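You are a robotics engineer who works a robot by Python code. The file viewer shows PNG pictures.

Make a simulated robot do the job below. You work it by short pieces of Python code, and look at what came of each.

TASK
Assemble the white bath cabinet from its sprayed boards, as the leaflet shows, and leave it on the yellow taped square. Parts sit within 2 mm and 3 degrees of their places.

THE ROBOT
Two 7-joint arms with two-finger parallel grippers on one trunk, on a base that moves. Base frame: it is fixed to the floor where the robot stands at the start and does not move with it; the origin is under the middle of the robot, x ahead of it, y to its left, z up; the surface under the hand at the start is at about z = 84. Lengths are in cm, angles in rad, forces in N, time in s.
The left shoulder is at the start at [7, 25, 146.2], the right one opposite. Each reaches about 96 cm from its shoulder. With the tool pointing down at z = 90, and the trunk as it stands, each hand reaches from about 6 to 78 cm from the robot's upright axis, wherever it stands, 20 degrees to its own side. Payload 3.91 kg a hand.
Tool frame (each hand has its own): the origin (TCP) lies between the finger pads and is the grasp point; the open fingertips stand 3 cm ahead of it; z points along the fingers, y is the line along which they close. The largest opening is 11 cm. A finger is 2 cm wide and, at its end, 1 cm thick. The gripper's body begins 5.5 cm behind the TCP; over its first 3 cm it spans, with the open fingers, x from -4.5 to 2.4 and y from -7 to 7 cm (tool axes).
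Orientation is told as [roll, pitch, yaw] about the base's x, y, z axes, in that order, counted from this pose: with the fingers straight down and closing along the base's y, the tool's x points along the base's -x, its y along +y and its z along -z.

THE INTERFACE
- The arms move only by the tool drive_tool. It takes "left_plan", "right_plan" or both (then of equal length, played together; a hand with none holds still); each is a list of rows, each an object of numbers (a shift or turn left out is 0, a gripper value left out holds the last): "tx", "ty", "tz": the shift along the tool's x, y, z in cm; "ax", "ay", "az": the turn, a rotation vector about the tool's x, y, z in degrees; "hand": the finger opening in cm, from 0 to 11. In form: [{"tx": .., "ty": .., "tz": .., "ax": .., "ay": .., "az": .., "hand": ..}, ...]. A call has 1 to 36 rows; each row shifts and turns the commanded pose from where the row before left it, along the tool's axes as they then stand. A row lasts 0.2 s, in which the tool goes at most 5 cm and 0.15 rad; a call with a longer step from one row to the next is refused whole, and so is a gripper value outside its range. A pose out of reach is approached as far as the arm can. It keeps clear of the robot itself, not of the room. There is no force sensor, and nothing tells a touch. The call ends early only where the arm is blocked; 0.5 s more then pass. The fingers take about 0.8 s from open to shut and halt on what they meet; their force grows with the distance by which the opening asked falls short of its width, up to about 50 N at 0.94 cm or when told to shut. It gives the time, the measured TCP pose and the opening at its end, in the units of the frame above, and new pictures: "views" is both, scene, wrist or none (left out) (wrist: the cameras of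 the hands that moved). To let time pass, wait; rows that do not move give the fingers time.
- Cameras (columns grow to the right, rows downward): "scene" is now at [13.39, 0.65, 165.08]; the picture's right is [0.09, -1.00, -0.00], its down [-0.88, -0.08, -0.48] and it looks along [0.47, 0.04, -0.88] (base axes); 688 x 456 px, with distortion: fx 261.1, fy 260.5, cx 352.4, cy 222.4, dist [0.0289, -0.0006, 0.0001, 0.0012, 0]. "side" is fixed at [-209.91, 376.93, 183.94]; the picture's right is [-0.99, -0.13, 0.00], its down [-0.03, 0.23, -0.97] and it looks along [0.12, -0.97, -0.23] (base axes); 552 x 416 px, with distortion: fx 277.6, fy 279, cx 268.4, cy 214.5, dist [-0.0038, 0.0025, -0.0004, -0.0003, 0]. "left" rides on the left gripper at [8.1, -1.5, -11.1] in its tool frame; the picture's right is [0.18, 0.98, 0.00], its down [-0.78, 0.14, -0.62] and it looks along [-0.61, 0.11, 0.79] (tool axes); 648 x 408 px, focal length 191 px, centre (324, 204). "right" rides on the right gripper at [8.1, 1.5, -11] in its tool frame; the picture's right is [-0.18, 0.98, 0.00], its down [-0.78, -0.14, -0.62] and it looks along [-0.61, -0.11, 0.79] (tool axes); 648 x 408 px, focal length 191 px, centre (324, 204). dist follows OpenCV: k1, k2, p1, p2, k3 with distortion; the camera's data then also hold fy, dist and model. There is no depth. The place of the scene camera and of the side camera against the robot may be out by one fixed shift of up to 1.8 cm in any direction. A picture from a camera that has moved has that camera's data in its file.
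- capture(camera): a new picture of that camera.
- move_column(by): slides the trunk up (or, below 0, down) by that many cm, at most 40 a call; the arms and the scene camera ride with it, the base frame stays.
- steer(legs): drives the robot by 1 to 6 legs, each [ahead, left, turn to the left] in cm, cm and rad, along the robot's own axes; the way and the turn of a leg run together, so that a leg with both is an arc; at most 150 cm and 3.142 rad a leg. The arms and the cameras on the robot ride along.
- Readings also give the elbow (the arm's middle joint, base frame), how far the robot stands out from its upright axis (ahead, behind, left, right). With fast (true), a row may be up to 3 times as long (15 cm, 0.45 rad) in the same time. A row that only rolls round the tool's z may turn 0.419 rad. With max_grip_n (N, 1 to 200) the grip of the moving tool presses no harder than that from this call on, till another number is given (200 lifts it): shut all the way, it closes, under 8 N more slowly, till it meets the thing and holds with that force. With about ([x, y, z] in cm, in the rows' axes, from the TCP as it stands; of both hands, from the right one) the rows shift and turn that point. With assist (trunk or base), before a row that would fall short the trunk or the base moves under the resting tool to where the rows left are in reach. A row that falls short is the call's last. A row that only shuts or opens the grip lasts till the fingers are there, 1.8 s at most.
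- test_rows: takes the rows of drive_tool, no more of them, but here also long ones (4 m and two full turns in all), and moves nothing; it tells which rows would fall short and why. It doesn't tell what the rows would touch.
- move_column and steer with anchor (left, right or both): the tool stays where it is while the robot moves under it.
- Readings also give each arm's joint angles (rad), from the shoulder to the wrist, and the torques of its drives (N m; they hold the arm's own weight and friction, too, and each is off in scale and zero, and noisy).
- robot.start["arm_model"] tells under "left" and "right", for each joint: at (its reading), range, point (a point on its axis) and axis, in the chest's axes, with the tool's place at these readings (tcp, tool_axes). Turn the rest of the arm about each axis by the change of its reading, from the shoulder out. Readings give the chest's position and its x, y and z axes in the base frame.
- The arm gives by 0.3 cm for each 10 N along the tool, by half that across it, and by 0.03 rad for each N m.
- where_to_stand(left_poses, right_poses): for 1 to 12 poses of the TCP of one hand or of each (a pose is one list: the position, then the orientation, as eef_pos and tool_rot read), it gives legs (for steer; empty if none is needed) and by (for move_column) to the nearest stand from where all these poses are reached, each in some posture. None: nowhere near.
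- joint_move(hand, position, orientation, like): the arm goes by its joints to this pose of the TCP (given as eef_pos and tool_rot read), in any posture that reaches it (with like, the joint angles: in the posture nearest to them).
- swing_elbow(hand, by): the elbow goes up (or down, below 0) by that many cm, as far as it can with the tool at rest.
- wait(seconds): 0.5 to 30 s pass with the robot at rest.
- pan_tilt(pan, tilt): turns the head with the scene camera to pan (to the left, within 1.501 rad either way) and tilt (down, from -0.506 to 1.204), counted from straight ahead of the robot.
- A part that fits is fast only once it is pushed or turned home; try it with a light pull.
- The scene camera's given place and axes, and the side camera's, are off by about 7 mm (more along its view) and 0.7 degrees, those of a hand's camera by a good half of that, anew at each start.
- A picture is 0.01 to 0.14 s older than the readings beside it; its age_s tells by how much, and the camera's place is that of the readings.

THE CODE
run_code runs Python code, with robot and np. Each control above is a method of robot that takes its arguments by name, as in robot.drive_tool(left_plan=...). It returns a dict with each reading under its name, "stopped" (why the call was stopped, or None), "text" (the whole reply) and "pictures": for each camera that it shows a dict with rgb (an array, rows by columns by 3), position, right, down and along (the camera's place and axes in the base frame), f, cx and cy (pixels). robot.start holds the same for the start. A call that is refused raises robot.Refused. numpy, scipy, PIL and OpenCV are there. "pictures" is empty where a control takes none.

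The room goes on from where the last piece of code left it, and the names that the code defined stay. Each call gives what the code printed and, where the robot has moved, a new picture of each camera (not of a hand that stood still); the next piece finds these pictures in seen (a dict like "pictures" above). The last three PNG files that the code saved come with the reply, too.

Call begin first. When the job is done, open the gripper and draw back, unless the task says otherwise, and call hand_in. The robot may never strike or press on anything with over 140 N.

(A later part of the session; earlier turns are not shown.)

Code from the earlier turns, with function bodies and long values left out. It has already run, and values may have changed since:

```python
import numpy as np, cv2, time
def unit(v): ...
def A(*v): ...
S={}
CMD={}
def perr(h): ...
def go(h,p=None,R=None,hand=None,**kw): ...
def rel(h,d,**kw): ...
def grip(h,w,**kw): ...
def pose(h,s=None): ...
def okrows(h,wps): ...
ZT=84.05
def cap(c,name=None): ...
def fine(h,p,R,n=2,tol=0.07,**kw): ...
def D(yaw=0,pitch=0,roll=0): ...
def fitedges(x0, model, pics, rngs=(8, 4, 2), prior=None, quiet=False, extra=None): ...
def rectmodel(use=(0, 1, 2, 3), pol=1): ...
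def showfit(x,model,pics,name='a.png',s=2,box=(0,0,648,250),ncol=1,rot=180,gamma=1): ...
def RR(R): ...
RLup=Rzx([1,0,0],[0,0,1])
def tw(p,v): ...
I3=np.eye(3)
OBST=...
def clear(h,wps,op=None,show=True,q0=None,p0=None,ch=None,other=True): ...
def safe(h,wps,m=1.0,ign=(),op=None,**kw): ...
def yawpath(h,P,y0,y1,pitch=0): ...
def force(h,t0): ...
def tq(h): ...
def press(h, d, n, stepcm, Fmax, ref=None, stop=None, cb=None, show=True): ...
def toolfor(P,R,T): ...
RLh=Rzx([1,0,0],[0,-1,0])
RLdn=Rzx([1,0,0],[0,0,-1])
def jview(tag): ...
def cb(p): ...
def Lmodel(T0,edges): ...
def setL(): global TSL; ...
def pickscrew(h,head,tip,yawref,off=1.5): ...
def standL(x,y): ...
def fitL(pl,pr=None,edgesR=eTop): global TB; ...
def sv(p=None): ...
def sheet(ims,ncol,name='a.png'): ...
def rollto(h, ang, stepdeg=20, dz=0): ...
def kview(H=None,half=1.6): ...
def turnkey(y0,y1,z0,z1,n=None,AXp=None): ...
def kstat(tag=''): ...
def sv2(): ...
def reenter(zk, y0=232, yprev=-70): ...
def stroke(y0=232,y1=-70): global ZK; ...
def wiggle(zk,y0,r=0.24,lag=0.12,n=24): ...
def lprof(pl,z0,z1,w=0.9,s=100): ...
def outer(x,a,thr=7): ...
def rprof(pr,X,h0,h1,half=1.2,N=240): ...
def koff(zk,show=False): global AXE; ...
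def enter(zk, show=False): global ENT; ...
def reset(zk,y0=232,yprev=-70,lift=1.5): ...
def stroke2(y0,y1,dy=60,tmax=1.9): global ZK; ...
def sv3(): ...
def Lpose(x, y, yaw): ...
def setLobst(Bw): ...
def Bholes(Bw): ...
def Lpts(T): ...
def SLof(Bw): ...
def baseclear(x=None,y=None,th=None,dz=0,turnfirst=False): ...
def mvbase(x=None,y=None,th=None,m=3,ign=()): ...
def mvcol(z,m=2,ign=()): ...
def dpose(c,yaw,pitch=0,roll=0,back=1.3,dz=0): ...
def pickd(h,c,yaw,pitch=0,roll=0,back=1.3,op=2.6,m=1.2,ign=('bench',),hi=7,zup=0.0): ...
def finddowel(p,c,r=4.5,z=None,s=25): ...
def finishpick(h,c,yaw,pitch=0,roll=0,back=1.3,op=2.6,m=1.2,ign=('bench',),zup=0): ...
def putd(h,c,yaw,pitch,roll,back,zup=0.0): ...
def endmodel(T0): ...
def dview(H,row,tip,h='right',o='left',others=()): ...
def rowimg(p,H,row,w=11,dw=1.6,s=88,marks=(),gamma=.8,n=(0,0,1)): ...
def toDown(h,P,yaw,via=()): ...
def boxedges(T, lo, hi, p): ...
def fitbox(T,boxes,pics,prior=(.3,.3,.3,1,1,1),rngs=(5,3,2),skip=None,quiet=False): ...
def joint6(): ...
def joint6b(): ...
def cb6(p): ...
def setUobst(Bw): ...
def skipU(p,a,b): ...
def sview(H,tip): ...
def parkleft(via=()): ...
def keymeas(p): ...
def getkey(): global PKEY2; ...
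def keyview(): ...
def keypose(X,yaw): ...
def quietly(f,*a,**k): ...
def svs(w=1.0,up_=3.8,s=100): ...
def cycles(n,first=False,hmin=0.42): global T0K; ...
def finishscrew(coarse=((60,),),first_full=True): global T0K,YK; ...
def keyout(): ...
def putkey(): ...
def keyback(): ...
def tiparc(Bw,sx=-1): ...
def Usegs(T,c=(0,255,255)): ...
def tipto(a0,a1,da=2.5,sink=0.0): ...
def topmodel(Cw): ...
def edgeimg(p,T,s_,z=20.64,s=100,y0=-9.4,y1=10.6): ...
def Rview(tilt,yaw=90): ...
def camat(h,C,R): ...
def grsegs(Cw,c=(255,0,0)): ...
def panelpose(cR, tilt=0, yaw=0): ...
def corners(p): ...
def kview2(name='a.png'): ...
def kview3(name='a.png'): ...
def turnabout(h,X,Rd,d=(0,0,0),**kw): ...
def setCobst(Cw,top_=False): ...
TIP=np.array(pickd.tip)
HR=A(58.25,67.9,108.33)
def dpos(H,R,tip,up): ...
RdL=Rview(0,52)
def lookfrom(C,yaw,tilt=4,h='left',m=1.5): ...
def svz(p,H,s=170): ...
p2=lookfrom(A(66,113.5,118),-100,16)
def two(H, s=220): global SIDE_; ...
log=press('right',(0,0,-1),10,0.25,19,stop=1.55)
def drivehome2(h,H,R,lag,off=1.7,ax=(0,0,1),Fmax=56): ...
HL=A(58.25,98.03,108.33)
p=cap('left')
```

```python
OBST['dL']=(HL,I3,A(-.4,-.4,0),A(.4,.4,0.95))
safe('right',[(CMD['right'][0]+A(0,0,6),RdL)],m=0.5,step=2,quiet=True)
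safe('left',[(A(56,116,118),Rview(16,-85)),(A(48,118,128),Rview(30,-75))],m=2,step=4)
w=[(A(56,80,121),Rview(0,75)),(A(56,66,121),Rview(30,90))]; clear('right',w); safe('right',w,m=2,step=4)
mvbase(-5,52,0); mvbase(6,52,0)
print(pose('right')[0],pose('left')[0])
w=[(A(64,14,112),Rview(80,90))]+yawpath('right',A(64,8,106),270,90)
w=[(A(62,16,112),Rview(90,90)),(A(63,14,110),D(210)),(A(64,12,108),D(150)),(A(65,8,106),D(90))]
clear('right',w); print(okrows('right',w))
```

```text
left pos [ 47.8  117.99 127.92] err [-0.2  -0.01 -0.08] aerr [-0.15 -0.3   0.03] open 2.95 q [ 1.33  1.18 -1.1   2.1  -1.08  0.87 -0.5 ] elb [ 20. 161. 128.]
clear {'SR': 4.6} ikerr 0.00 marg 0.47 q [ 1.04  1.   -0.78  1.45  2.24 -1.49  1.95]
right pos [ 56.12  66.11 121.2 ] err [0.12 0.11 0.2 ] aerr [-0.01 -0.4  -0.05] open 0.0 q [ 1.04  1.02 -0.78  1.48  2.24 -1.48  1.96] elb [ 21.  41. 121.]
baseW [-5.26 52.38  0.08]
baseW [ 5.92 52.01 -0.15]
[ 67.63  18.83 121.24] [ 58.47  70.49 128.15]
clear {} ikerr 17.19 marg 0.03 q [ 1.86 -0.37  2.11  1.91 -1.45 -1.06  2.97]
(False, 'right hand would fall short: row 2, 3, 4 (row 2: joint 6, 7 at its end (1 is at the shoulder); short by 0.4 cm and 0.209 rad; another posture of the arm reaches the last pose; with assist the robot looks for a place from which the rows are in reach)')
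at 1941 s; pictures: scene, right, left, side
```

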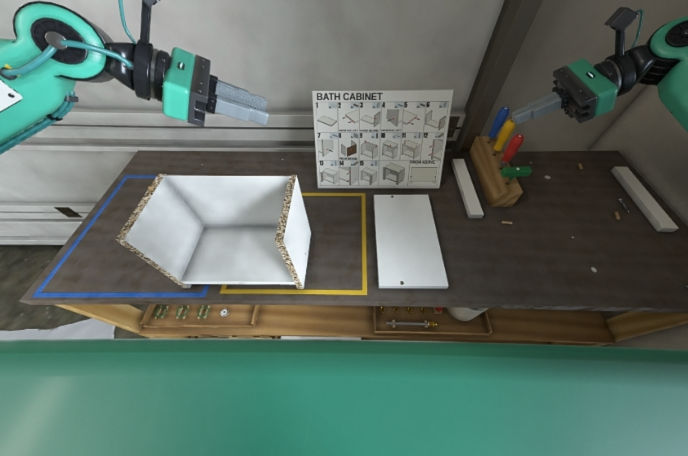

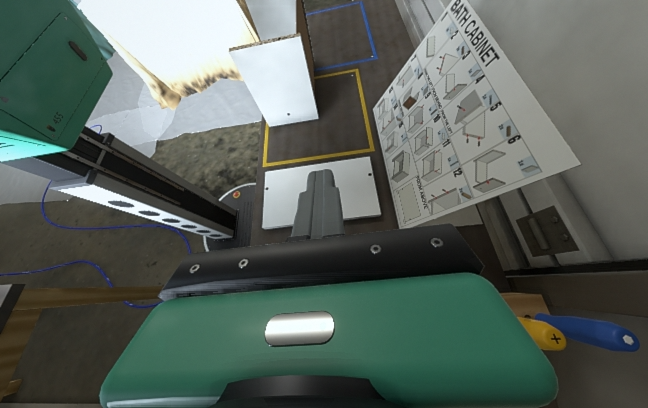

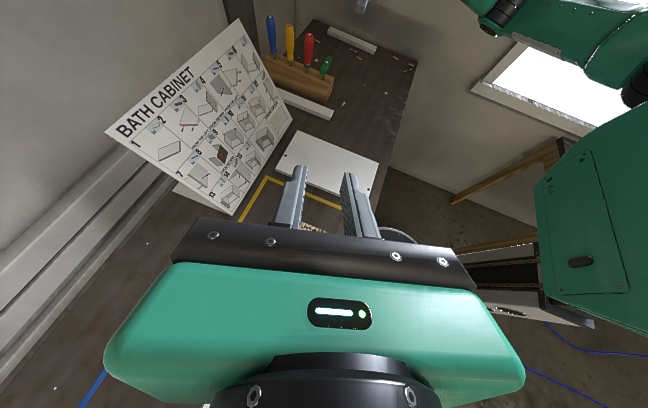

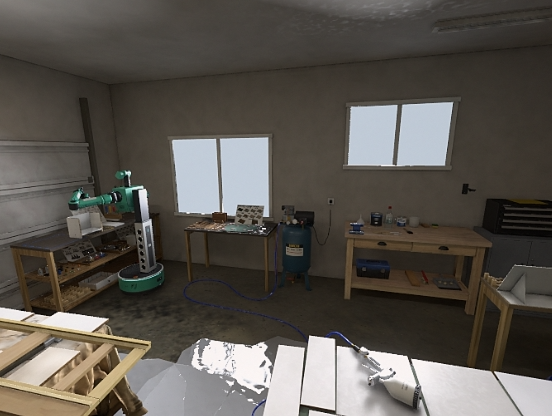

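```python
w=[(A(64,12,112),Rview(70,90)),(A(66.5,7.7,100),D(-92))]
clear('right',w); safe('right',w,m=2,step=3)
r_=pickd('right',(67.6,6.45),-93,zup=-0.05)
print(pickd.tip, S['right_opening']); TIP=np.array(pickd.tip)
sheet(pickd.ims,len(pickd.ims),'a.png')
```

```text
clear {} ikerr 0.00 marg 0.41 q [ 1.06  1.04 -1.15  1.54  1.32 -1.53  2.06]
right pos [66.44  7.73 99.98] err [-0.06  0.03 -0.02] aerr [-0.17  0.18  0.12] open 0.0 q [ 1.03  1.04 -1.12  1.56  1.31 -1.54  2.06] elb [ 32.  -7. 121.]
dowel [67.48  6.39] 85.8 len 3.18
dowel [67.43  6.48] 86.5 len 3.21
right fine [67.42  7.75 88.08] e [-0.09 -0.03  0.1 ] [-0.04  0.05  0.12]
at [-0.15  0.06  0.11]
right opening 0.61
held 0.61
tip [-2.85  0.    2.64] dir [-1.  0.  0.]
[-2.85  0.    2.64] 0.61
at 1950 s; pictures: scene, right, side, a.png
```

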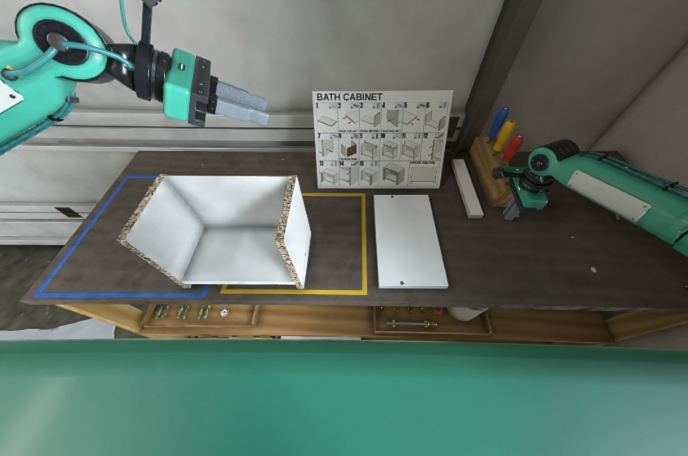

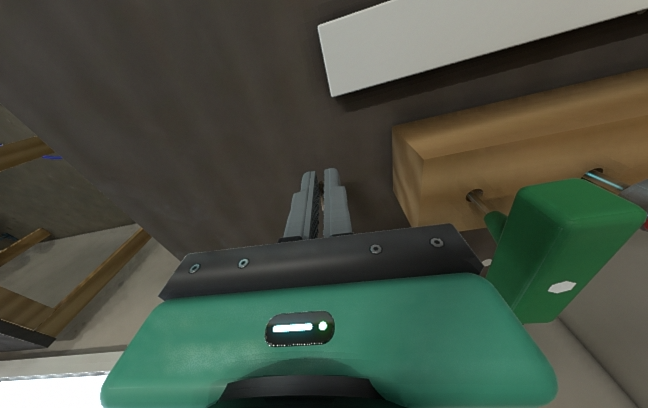

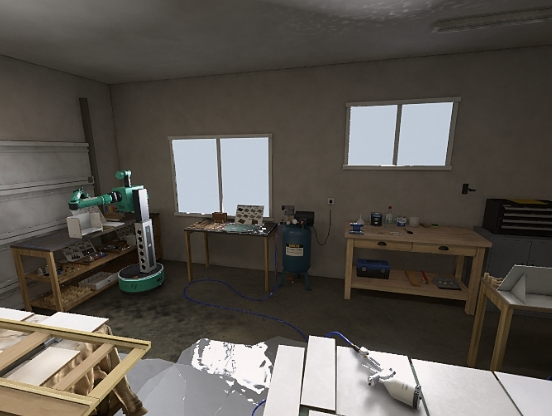

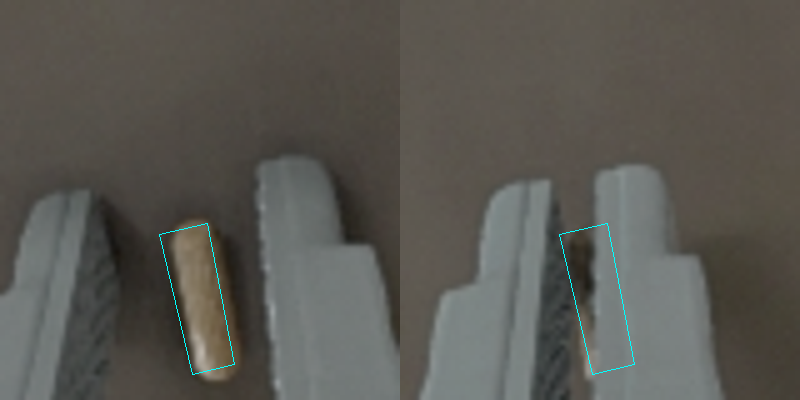

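```python
RdR=Rview(0,90)
safe('right',[(A(66,8,104),CMD['right'][1])],m=1.2,step=2.5,ign=('bench',),quiet=True)
w=[(A(62,16,114),Rview(50,90)),(A(60,30,118),RdR)]; clear('right',w); safe('right',w,m=2,step=3)
mvbase(0,74,0)
w=[(dpos(HR,RdR,TIP,4),RdR),(dpos(HR,RdR,TIP,1.0),RdR)]; clear('right',w); safe('right',w,m=0.8,step=2)
fine('right',dpos(HR,RdR,TIP,0.4),RdR,step=0.4)
R_=Rview(18,-72); P_=camat('left',A(52,85.5,119),R_)
w=[(P_+A(0,3,14),R_),(P_,R_)]; clear('left',w); print(okrows('left',w))
```

```text
clear {} ikerr 0.00 marg 0.22 q [ 0.64  1.01 -0.68  1.8   2.64 -1.03  1.73]
right pos [ 59.71  30.06 117.78] err [-0.29  0.06 -0.22] aerr [ 0.27 -0.07  0.13] open 0.61 q [ 0.59  1.   -0.61  1.82  2.61 -1.04  1.75] elb [ 27.  -6. 113.]
baseW [-0.33 73.68  0.19]
clear {'SR': 2.7, 'BK': 3.5} ikerr 0.00 marg 0.31 q [ 0.7   0.7  -0.81  1.68  2.4  -0.9   1.77]
right pos [ 58.29  65.38 112.26] err [0.04 0.12 0.08] aerr [ 0.09 -0.04  0.18] open 0.61 q [ 0.66  0.67 -0.75  1.7   2.34 -0.92  1.81] elb [ 28.  25. 106.]
right fine [ 58.24  65.22 111.48] e [-0.01 -0.04 -0.1 ] [ 0.06  0.07 -0.18]
clear {'SL': 0.1, 'SR': 5.1, 'BK': 5.4} ikerr 0.00 marg 0.38 q [ 1.03  0.85 -1.39  2.02 -1.63  0.28 -0.38]
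(True, 'every row is in reach')
at 1963 s; pictures: scene, right, left, side
```

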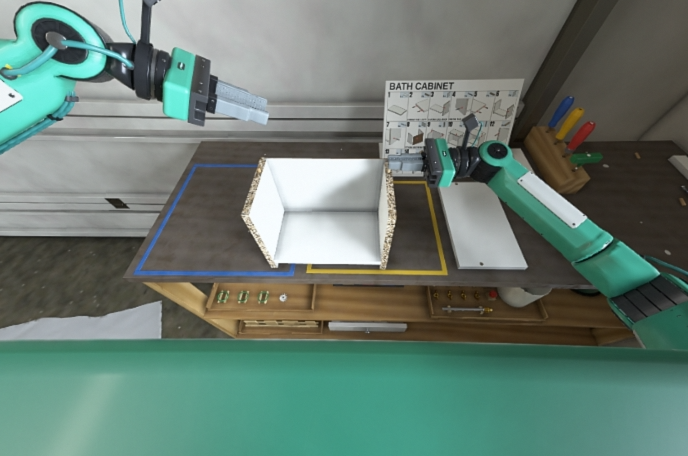

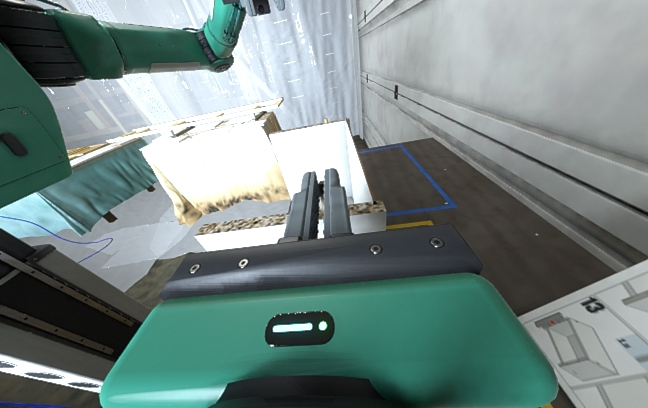

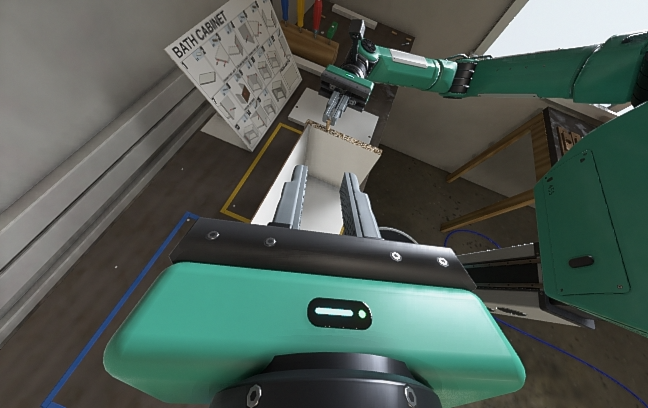

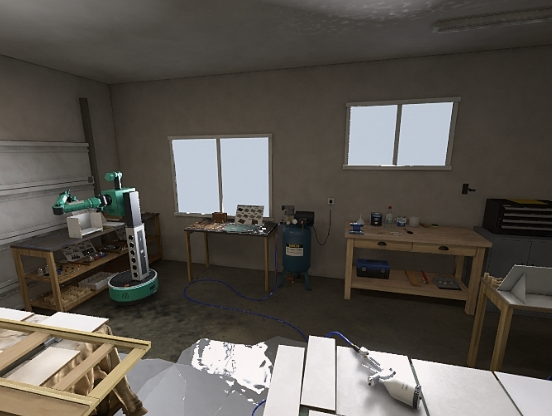

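```python
VA=(camat('left',A(53,84.5,121),Rview(28,-75)),Rview(28,-75))
VB=(camat('left',A(39,73.5,122),Rview(20,-48)),Rview(20,-48))
VM=(camat('left',A(45,82,124),Rview(24,-62)),Rview(24,-62))
w=[(VA[0]+A(0,3,10),VA[1]),VA]; clear('left',w); q1=clear.q.copy()
clear('left',[VM,VB],q0=q1,p0=VA); print(okrows('left',w+[VM,VB]))
safe('left',w,m=1.5,step=3,quiet=True); p1=cap('left')
safe('left',[VM,VB],m=1.2,step=3,quiet=True); p2=cap('left')
print(tw(cap('right'),TIP)); sheet([svz(p1,HR,220),svz(p2,HR,220)],2,'a.png')
```

```text
clear {'SL': 3.8, 'BK': 5.2} ikerr 0.00 marg 0.41 q [ 1.11  0.84 -1.39  2.03 -1.62  0.5  -0.33]
clear {'SL': 4.6, 'SR': 0.4} ikerr 2.66 marg 0.03 q [-0.18 -0.37 -0.43  2.34 -2.83  1.27 -0.65]
(True, 'every row is in reach')
UNSAFE {'SR': 0.4} every row is in reach
Traceback (most recent call last):
  File "code243", line 7, in <module>
    safe('left',[VM,VB],m=1.2,step=3,quiet=True); p2=cap('left')
    ~~~~^^^^^^^^^^^^^^^^^^^^^^^^^^^^^^^^^^^^^^^^
RuntimeError: unsafe
at 1965 s; pictures: scene, right, left, side
```

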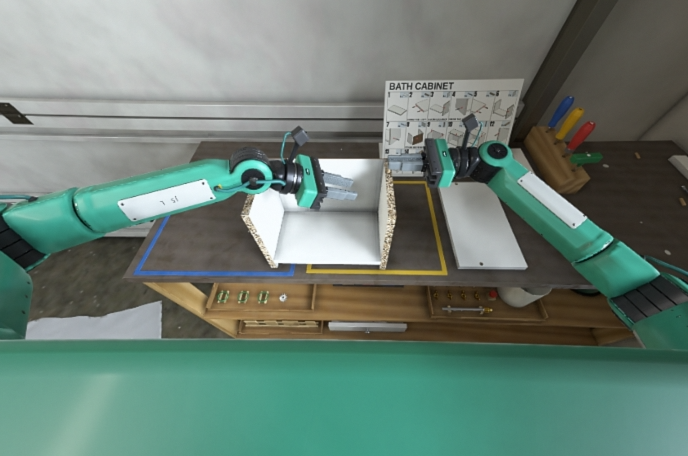

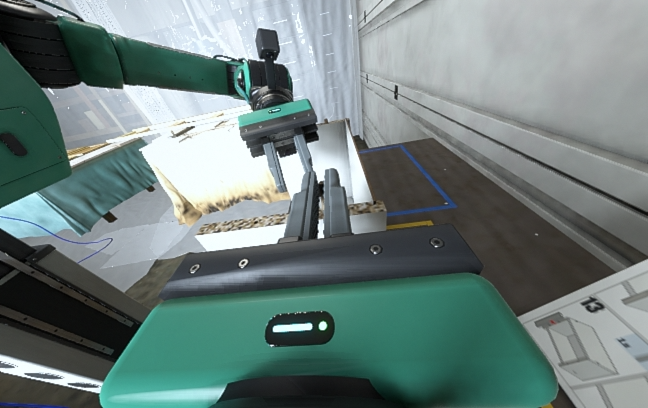

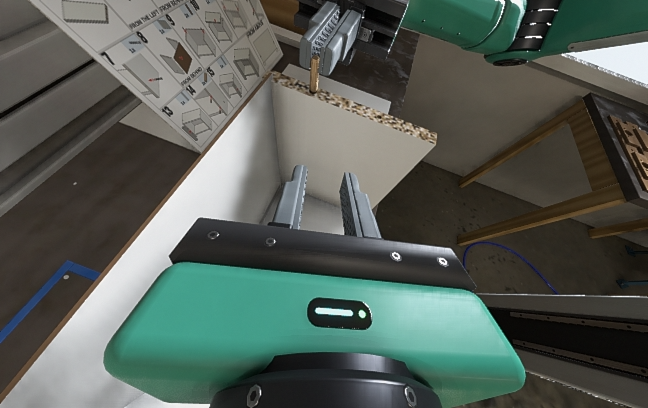

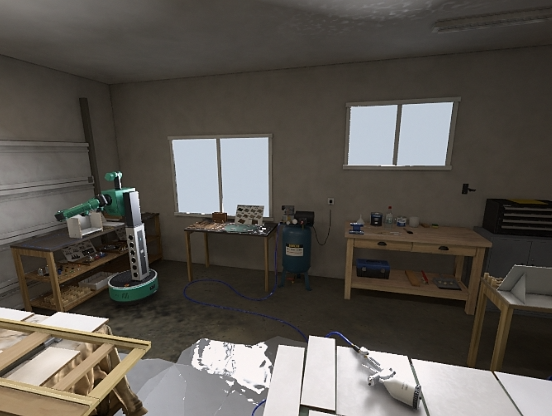

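```python
VB=(camat('left',A(42,77.5,122.5),Rview(20,-66)),Rview(20,-66))
clear('left',[VB]); safe('left',[VB],m=1.2,step=3,quiet=True); p2=cap('left')
print(tw(cap('right'),TIP)); sheet([svz(p1,HR,220),svz(p2,HR,220)],2,'a.png')
```

```text
clear {'SL': 3.7, 'SR': 0.2} ikerr 0.00 marg 0.20 q [ 0.8   0.65 -1.2   2.31 -2.58  0.7   0.47]
UNSAFE {'SR': 0.2} every row is in reach
Traceback (most recent call last):
  File "code244", line 2, in <module>
    clear('left',[VB]); safe('left',[VB],m=1.2,step=3,quiet=True); p2=cap('left')
                        ~~~~^^^^^^^^^^^^^^^^^^^^^^^^^^^^^^^^^^^^^
RuntimeError: unsafe
at 1965 s; pictures: scene, side
```

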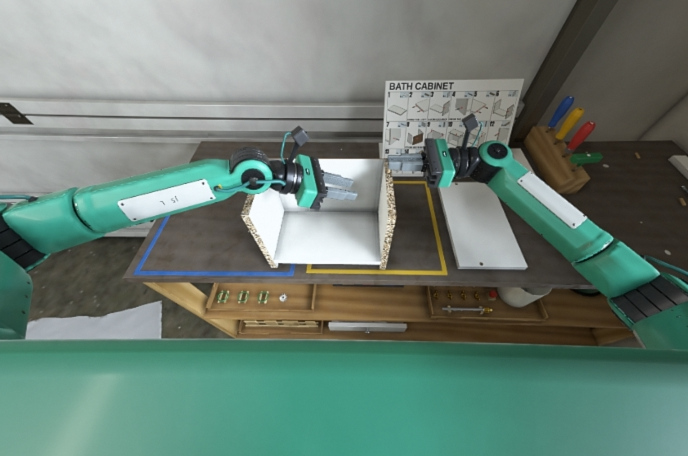

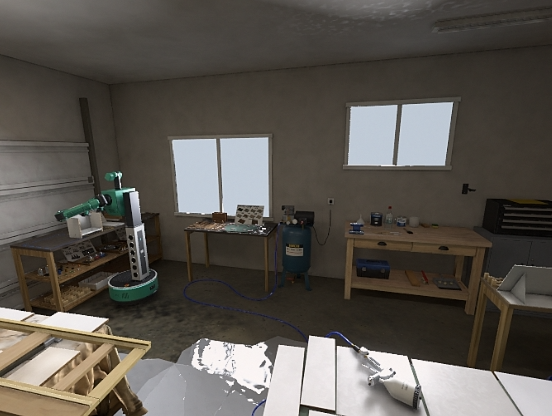

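```python
VB=(camat('left',A(42,78,123.3),Rview(14,-66)),Rview(14,-66))
w=[(VB[0]+A(3,4,0.5),VB[1]),VB]
clear('left',w); safe('left',w,m=1.2,step=3,quiet=True); p2=cap('left')
print(tw(cap('right'),TIP)); sheet([svz(p1,HR,220),svz(p2,HR,220)],2,'a.png')
```

```text
clear {'SL': 3.8, 'SR': 2.6} ikerr 0.00 marg 0.21 q [ 0.73  0.63 -1.13  2.3  -2.61  0.63  0.44]
[ 58.2   67.78 108.59]
u axis [-0.96 -0.29  0.  ]
u axis [-0.54 -0.84  0.  ]
at 1967 s; pictures: scene, right, left, side, a.png
```

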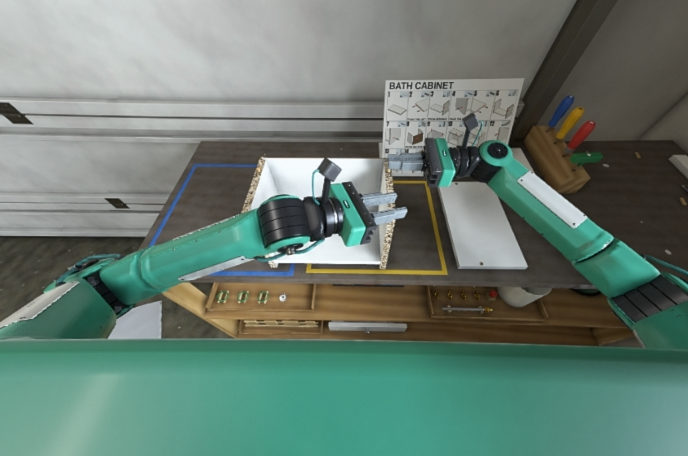

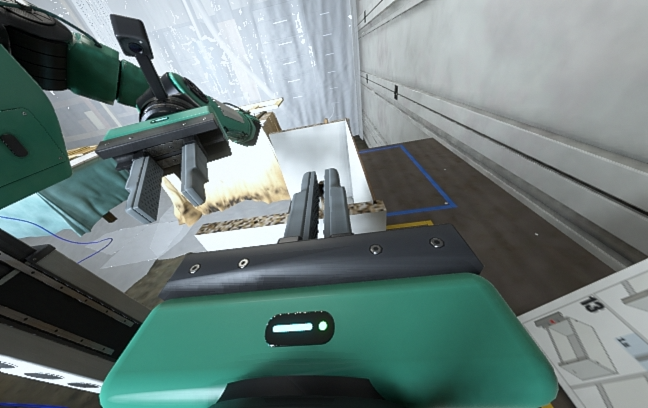

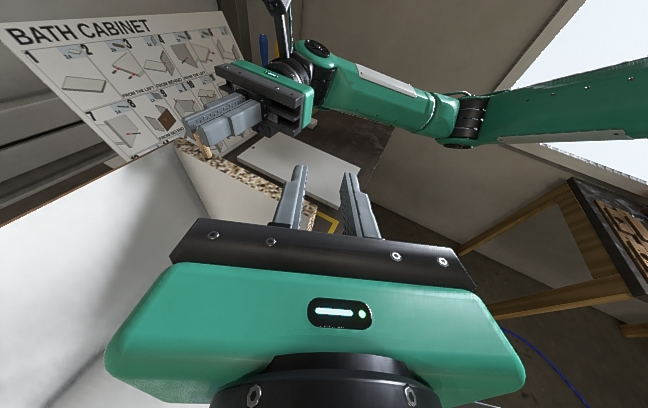

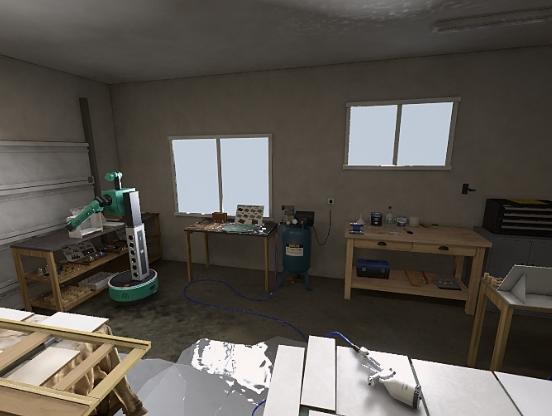

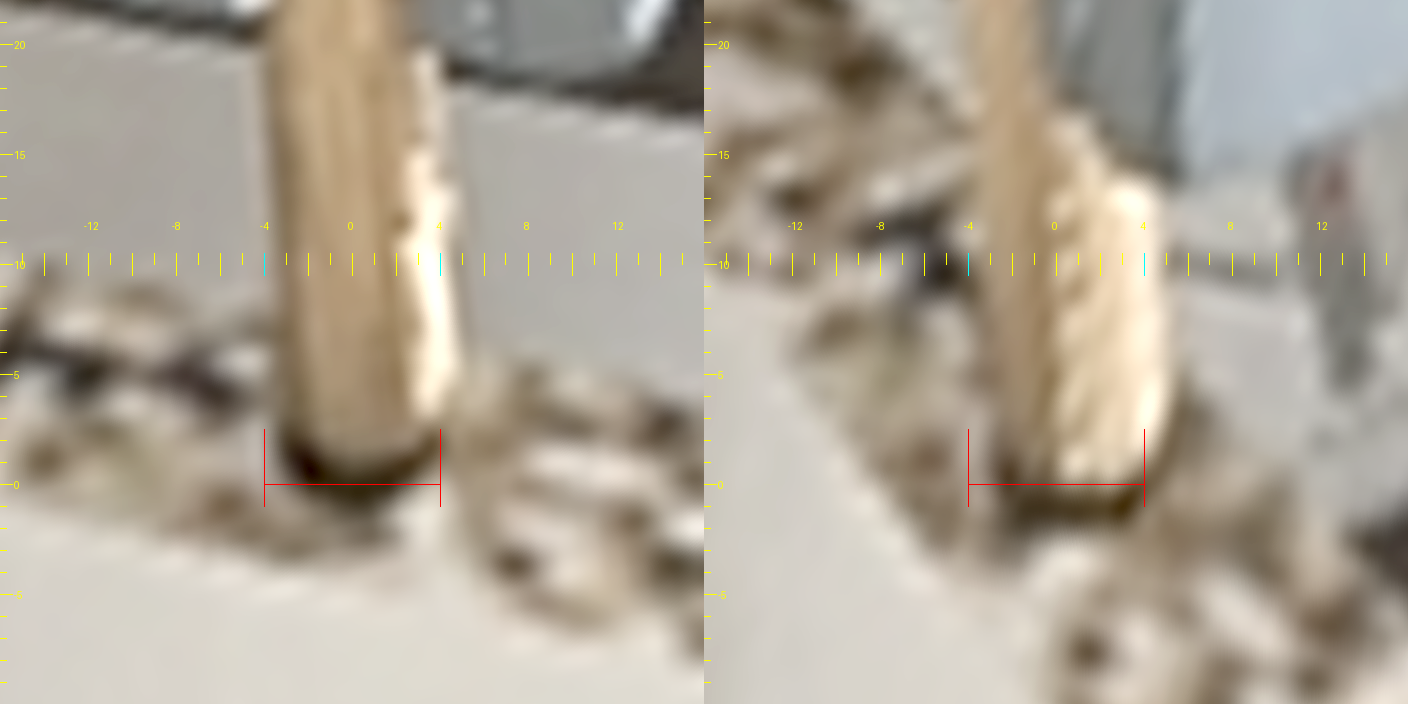

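```python
log=press('right',(0,0,-1),10,0.25,19,stop=1.5)
p=cap('left'); print(tw(cap('right'),TIP)); sheet([svz(p,HR,220)],1,'a.png')
```

```text
press (travel,lag,N) [(0.22, 0.03, 0), (0.19, 0.31, 1), (0.53, 0.22, 4), (0.55, 0.45, 6), (0.67, 0.58, 9), (0.87, 0.63, 10), (1.01, 0.74, 13), (1.23, 0.77, 15), (1.41, 0.84, 15), (1.54, 0.96, 15)]
[ 58.42  68.04 107.07]
u axis [-0.54 -0.84  0.  ]
at 1974 s; pictures: scene, right, side, a.png
```

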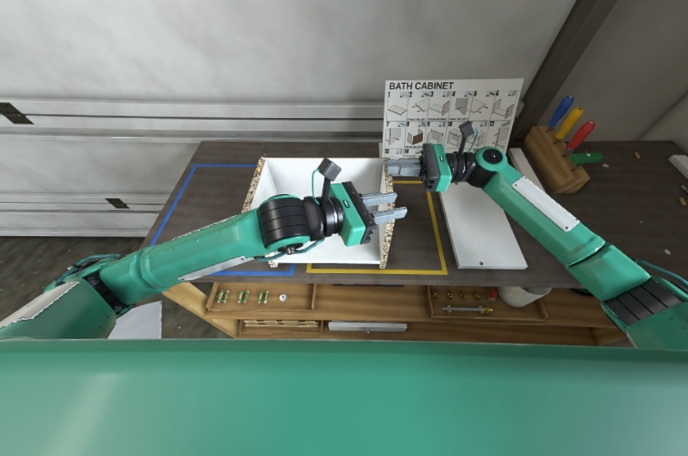

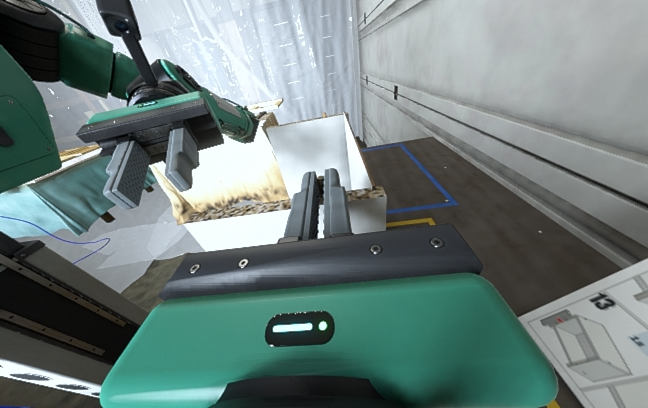

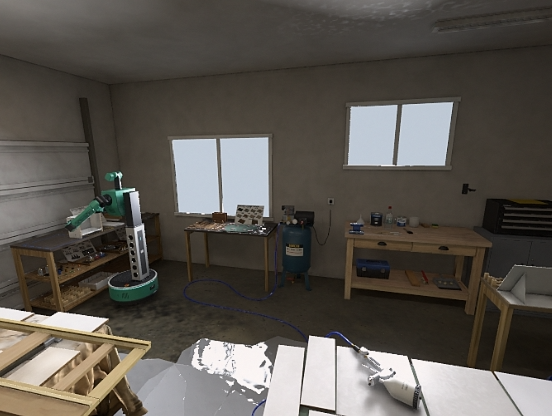

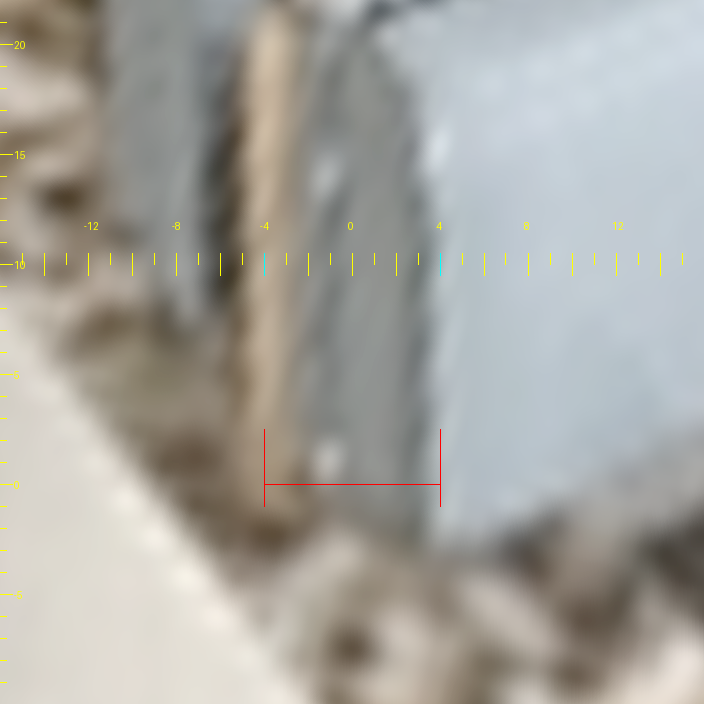

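```python
drivehome2('right',A(58.28,67.9,108.33),RdR,log[-1][1],off=1.0)
safe('right',[(CMD['right'][0]+A(0,-6,3),RdR)],m=0.5,step=2,quiet=True)
p=cap('left'); pr=cap('right'); sheet([svz(p,HR,220),svz(pr,HR,220)],2,'a.png')
```

```text
right opening 2.42
right opening 0.02
clear {'SR': 0.5, 'BK': 2.5} ikerr 0.00 marg 0.54 q [ 0.66  0.63 -0.77  1.65  2.33 -0.91  1.77]
right fine [ 58.32  66.94 111.73] e [0.04 0.04 0.1 ] [-0.12 -0.24  0.24]
press (travel,lag,N) [(0.31, 0.09, 7), (0.29, 0.51, 13), (0.42, 0.78, 21), (0.67, 0.93, 26), (0.93, 1.07, 30), (1.09, 1.31, 36), (1.22, 1.58, 41), (1.42, 1.78, 44), (1.56, 2.04, 50), (1.55, 2.45, 61)]
finger over face 0.88
u axis [-0.54 -0.84  0.  ]
u axis [1.   0.09 0.  ]
at 1989 s; pictures: scene, right, side, a.png
```

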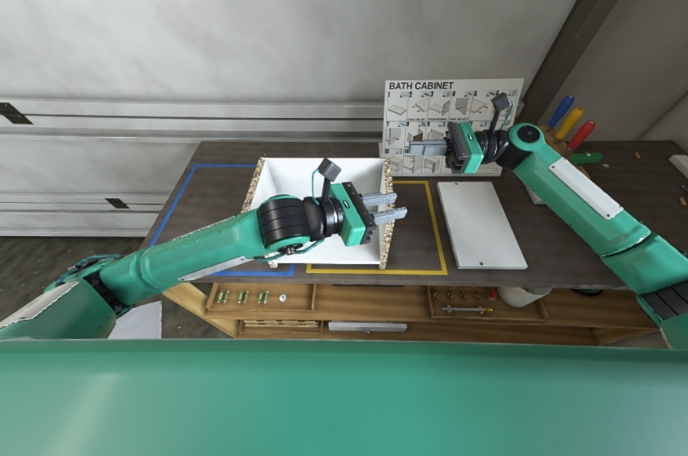

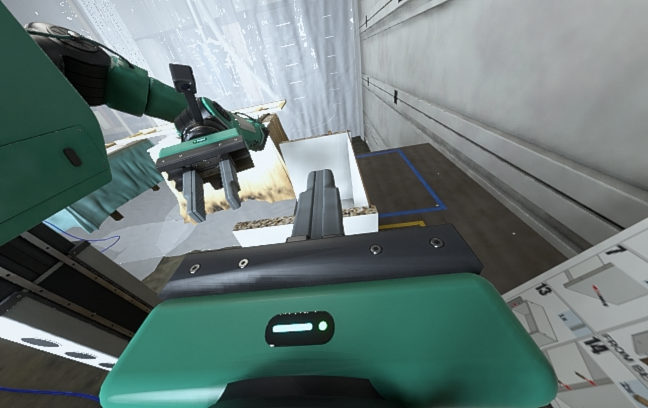

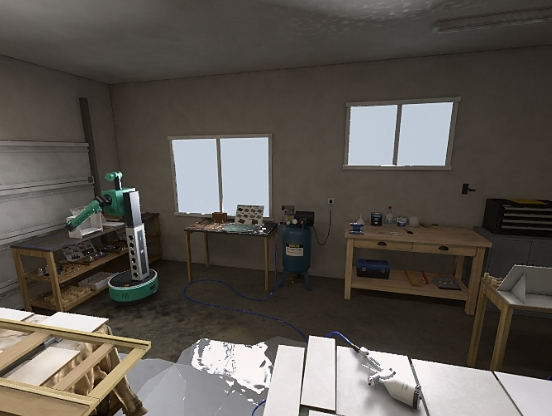

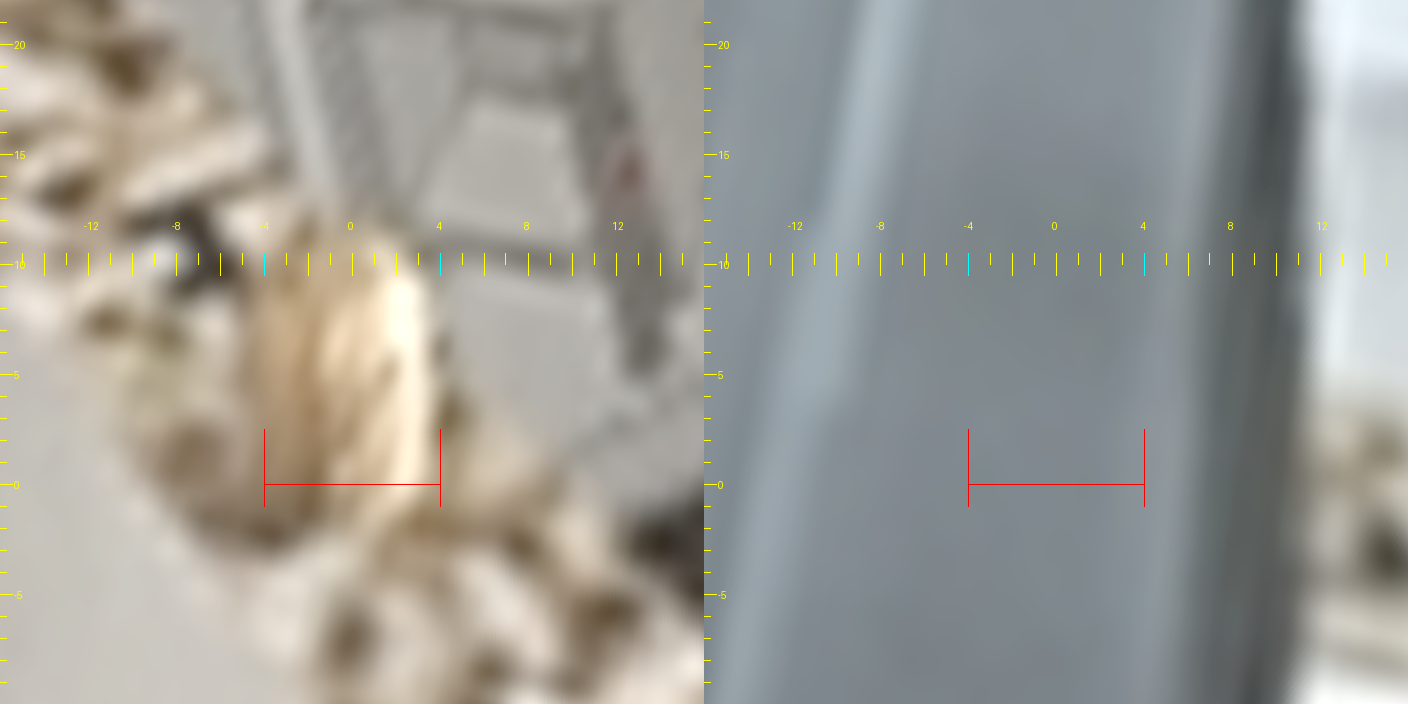

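```python
OBST['dR']=(A(58.3,67.95,108.33),I3,A(-.4,-.4,0),A(.4,.4,0.95))
w=[(CMD['left'][0]+A(1,5,6),CMD['left'][1]),(A(42,95,124),Rview(35,-75))]; clear('left',w); safe('left',w,m=1.5,step=4,quiet=True)
w=[(A(58,50,116),Rview(50,90)),(A(58,44,112),D(-90)),(A(60,40,110),D(-40)),(A(66,38,106),D(0))]; clear('right',w); safe('right',w,m=2,step=4)
grip('right',8)
mvbase(0,62,0)
safe('right',[(A(68,38,108),D(0))],m=2,step=3)
p=cap('right','t0')
xT=fitedges([61.75,38,0,32,18,ZT+1.6],rectmodel(),[p],prior=(1,1,3,0.3,0.3,0.01)); showfit(xT,rectmodel(),[p],box=(0,0,648,408))
print(RLup,RLh,RLdn)
```

```text
clear {'SR': 4.6} ikerr 0.00 marg 0.09 q [ 1.16  1.42 -0.99  2.36 -1.08  0.86 -0.51]
clear {} ikerr 0.00 marg 0.27 q [ 1.31  0.86 -1.32  1.45  1.4  -1.6   0.57]
right pos [ 66.02  38.23 105.92] err [ 0.02  0.23 -0.08] aerr [ 0.11 -0.29  0.08] open 0.02 q [ 1.3   0.87 -1.3   1.48  1.39 -1.6   0.58] elb [ 34.  19. 124.]
right opening 7.99
baseW [ 0.43 62.05  0.19]
right pos [ 67.98  38.36 108.07] err [-0.02  0.36  0.07] aerr [-0.11 -0.06  0.08] open 7.99 q [ 1.35  0.67 -1.31  1.46  1.38 -1.66  0.77] elb [ 39.  14. 124.]
fit [61.999, 37.962, 0.55, 32.011, 18.085, 85.65] n 159 med 0.03
[[ 0.  0.  1.]
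 [ 0. -1.  0.]
 [ 1.  0.  0.]] [[ 0.  0.  1.]
 [-1.  0.  0.]
 [ 0. -1.  0.]] [[ 0. -0.  1.]
 [ 0.  1.  0.]
 [-1.  0.  0.]]
at 2002 s; pictures: scene, right, left, side, a.png
```

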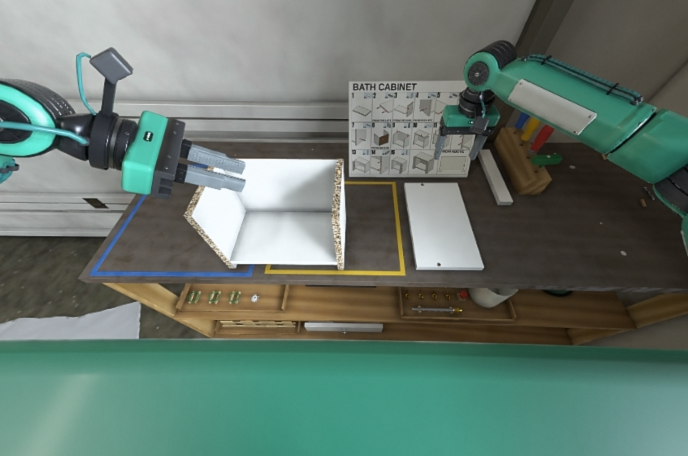

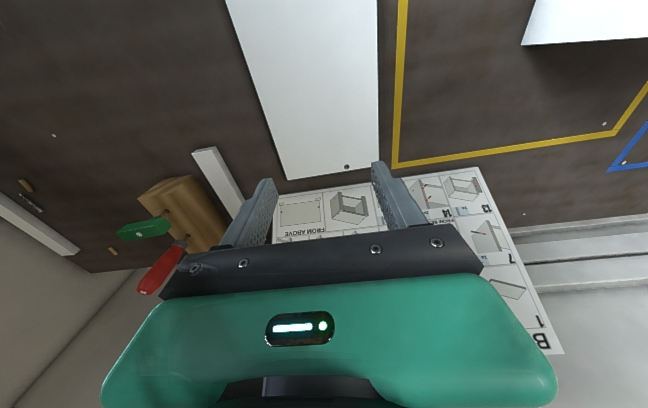

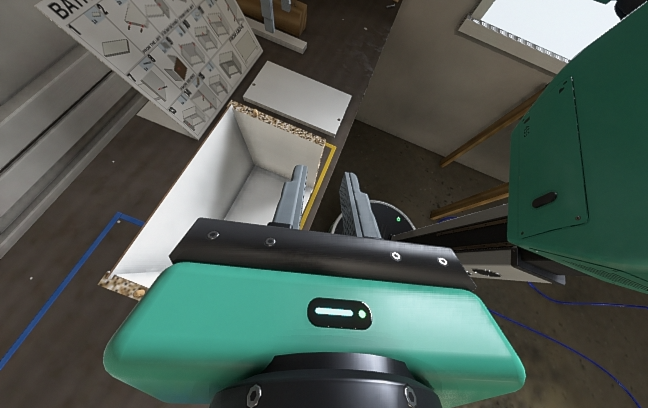

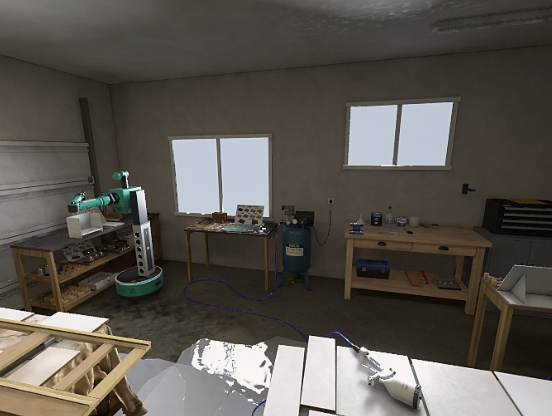

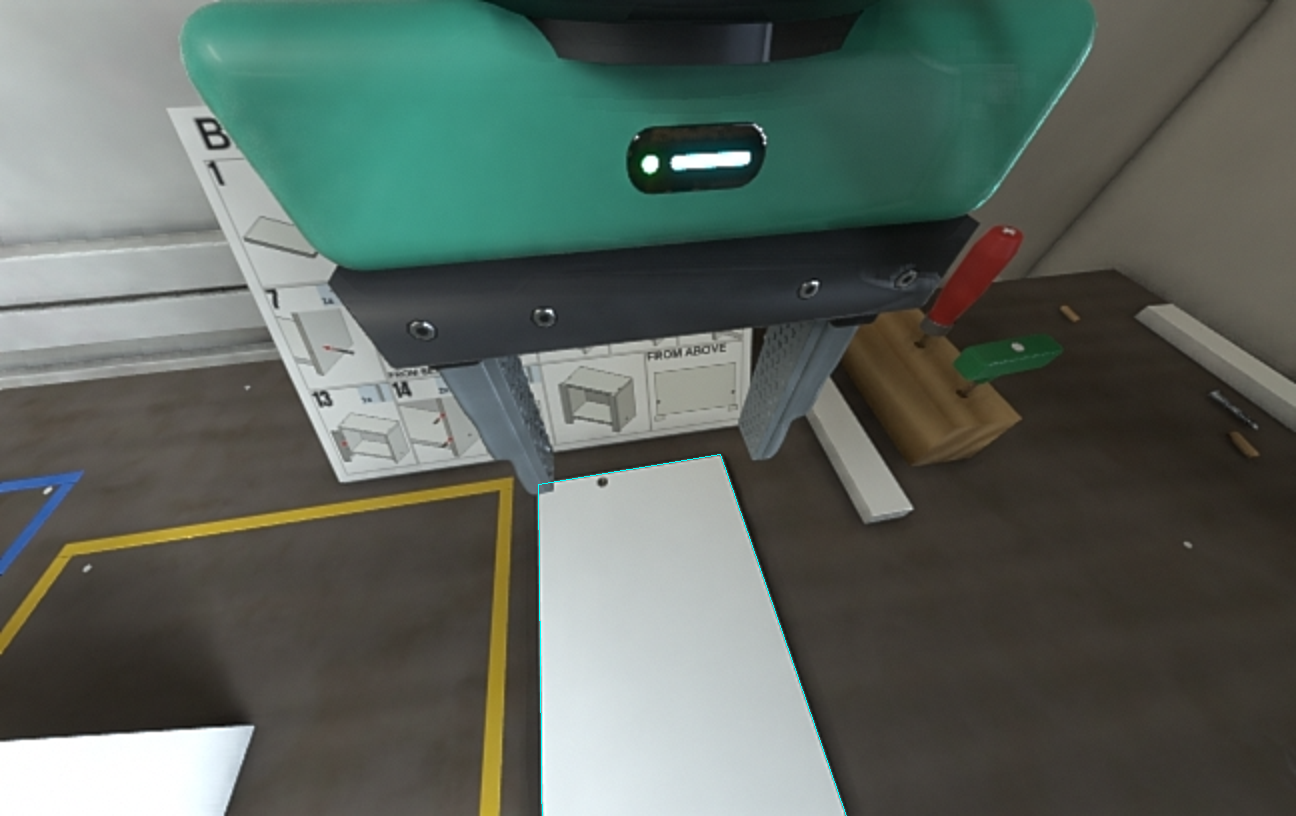

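```python
Rh=D(0.5,-12); tipP=A(79.65,38.1,84.6); Ph=tipP-3*Rh[:,2]
OBST['top']=(np.zeros(3),I3,A(46,28.8,84),A(78,47.2,85.65))
w=[(Ph+A(-0.5,0,6),Rh),(Ph+A(0,0,2),Rh)]; clear('right',w); safe('right',w,m=0.9,step=2.5)
fine('right',Ph+A(0,0,1.6),Rh,step=1)
p=cap('right'); xT2=fitedges(xT,rectmodel((1,2,3)),[p],prior=(1,1,3,0.01,0.01,0.01))
print('far edge',xT2[0]+16,'tip',tw(p,(0,0,3)))
clear('right',[(Ph,Rh)])
showfit(xT2,rectmodel(),[p],box=(0,0,648,300))
```

```text
clear {'bench': 2.3, 'leaf': 1.9, 'top': 1.0} ikerr 0.00 marg 0.41 q [ 1.17  0.41 -1.38  0.88  1.16 -1.17  0.5 ]
right pos [78.96 38.38 89.62] err [-0.07  0.28  0.09] aerr [ 0.   -0.15  0.1 ] open 7.99 q [ 1.16  0.42 -1.36  0.93  1.14 -1.18  0.52] elb [ 42.  22. 116.]
right fine [79.05 38.24 89.09] e [ 0.03  0.14 -0.05] [ 0.01 -0.11  0.11]
fit [61.876, 37.985, 0.581, 32.011, 18.083, 85.622] n 85 med 0.03
far edge 77.87635026806471 tip [79.68 38.24 86.15]
clear {'bench': 0.3, 'leaf': 1.1, 'top': 0.4} ikerr 0.00 marg 0.79 q [ 1.14  0.38 -1.36  0.83  1.15 -1.14  0.47]
at 2006 s; pictures: scene, right, side, a.png
```

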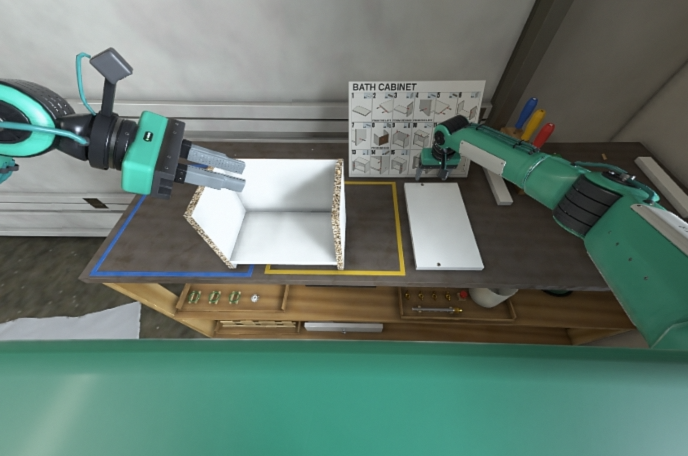

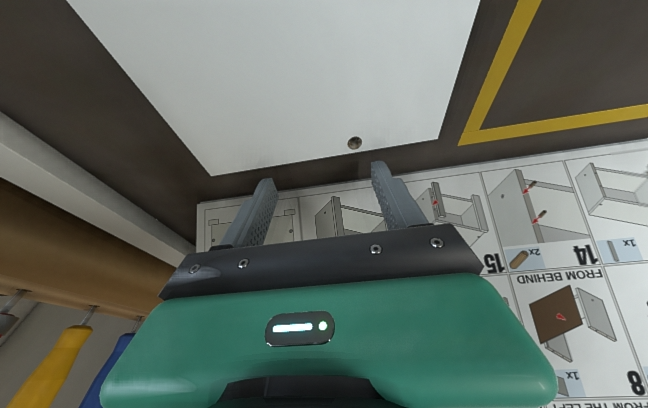

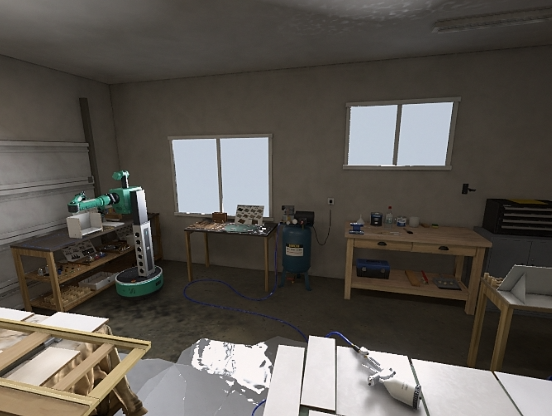

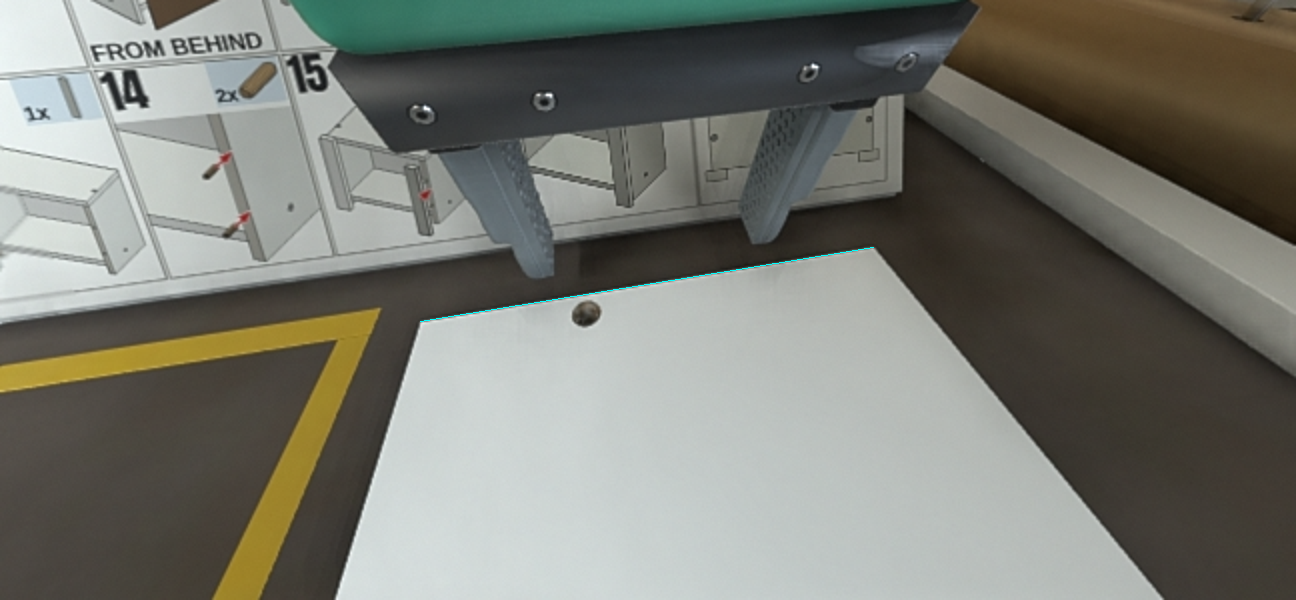

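```python
go('right',CMD['right'][0]+A(-0.1,0,-1.5),Rh,step=0.5,quiet=True)
t0=tq('right')
for k in range(2):
    rel('right',(-5.0,-0.05,0),step=0.8,quiet=True); print(force('right',t0),perr('right')[0])
rel('right',(0.8,0,0),step=0.5,quiet=True); rel('right',(0,0,5),step=1.5,quiet=True)
safe('right',[(A(50,38,104),D(0))],m=1.5,step=4,ign=('top',))
p=cap('right','t1')
xT=fitedges([52.5,38,0.5,32,18.05,ZT+1.6],rectmodel(),[p],prior=(1,1,3,0.01,0.05,0.01)); showfit(xT,rectmodel(),[p],box=(0,0,648,300))
```

```text
[ 0.8   0.79 -3.06] [-0.19  0.24  0.05]
[-3.65 -1.09 -3.87] [-0.09  0.11  0.08]
right pos [ 50.01  38.25 103.98] err [ 0.01  0.25 -0.02] aerr [ 0.23 -0.06  0.02] open 7.99 q [ 1.18  0.94 -1.32  2.07  1.34 -1.62  1.1 ] elb [ 31.   6. 122.]
fit [52.306, 37.787, 0.573, 31.997, 18.043, 85.647] n 166 med 0.03
at 2015 s; pictures: scene, right, side, a.png
```

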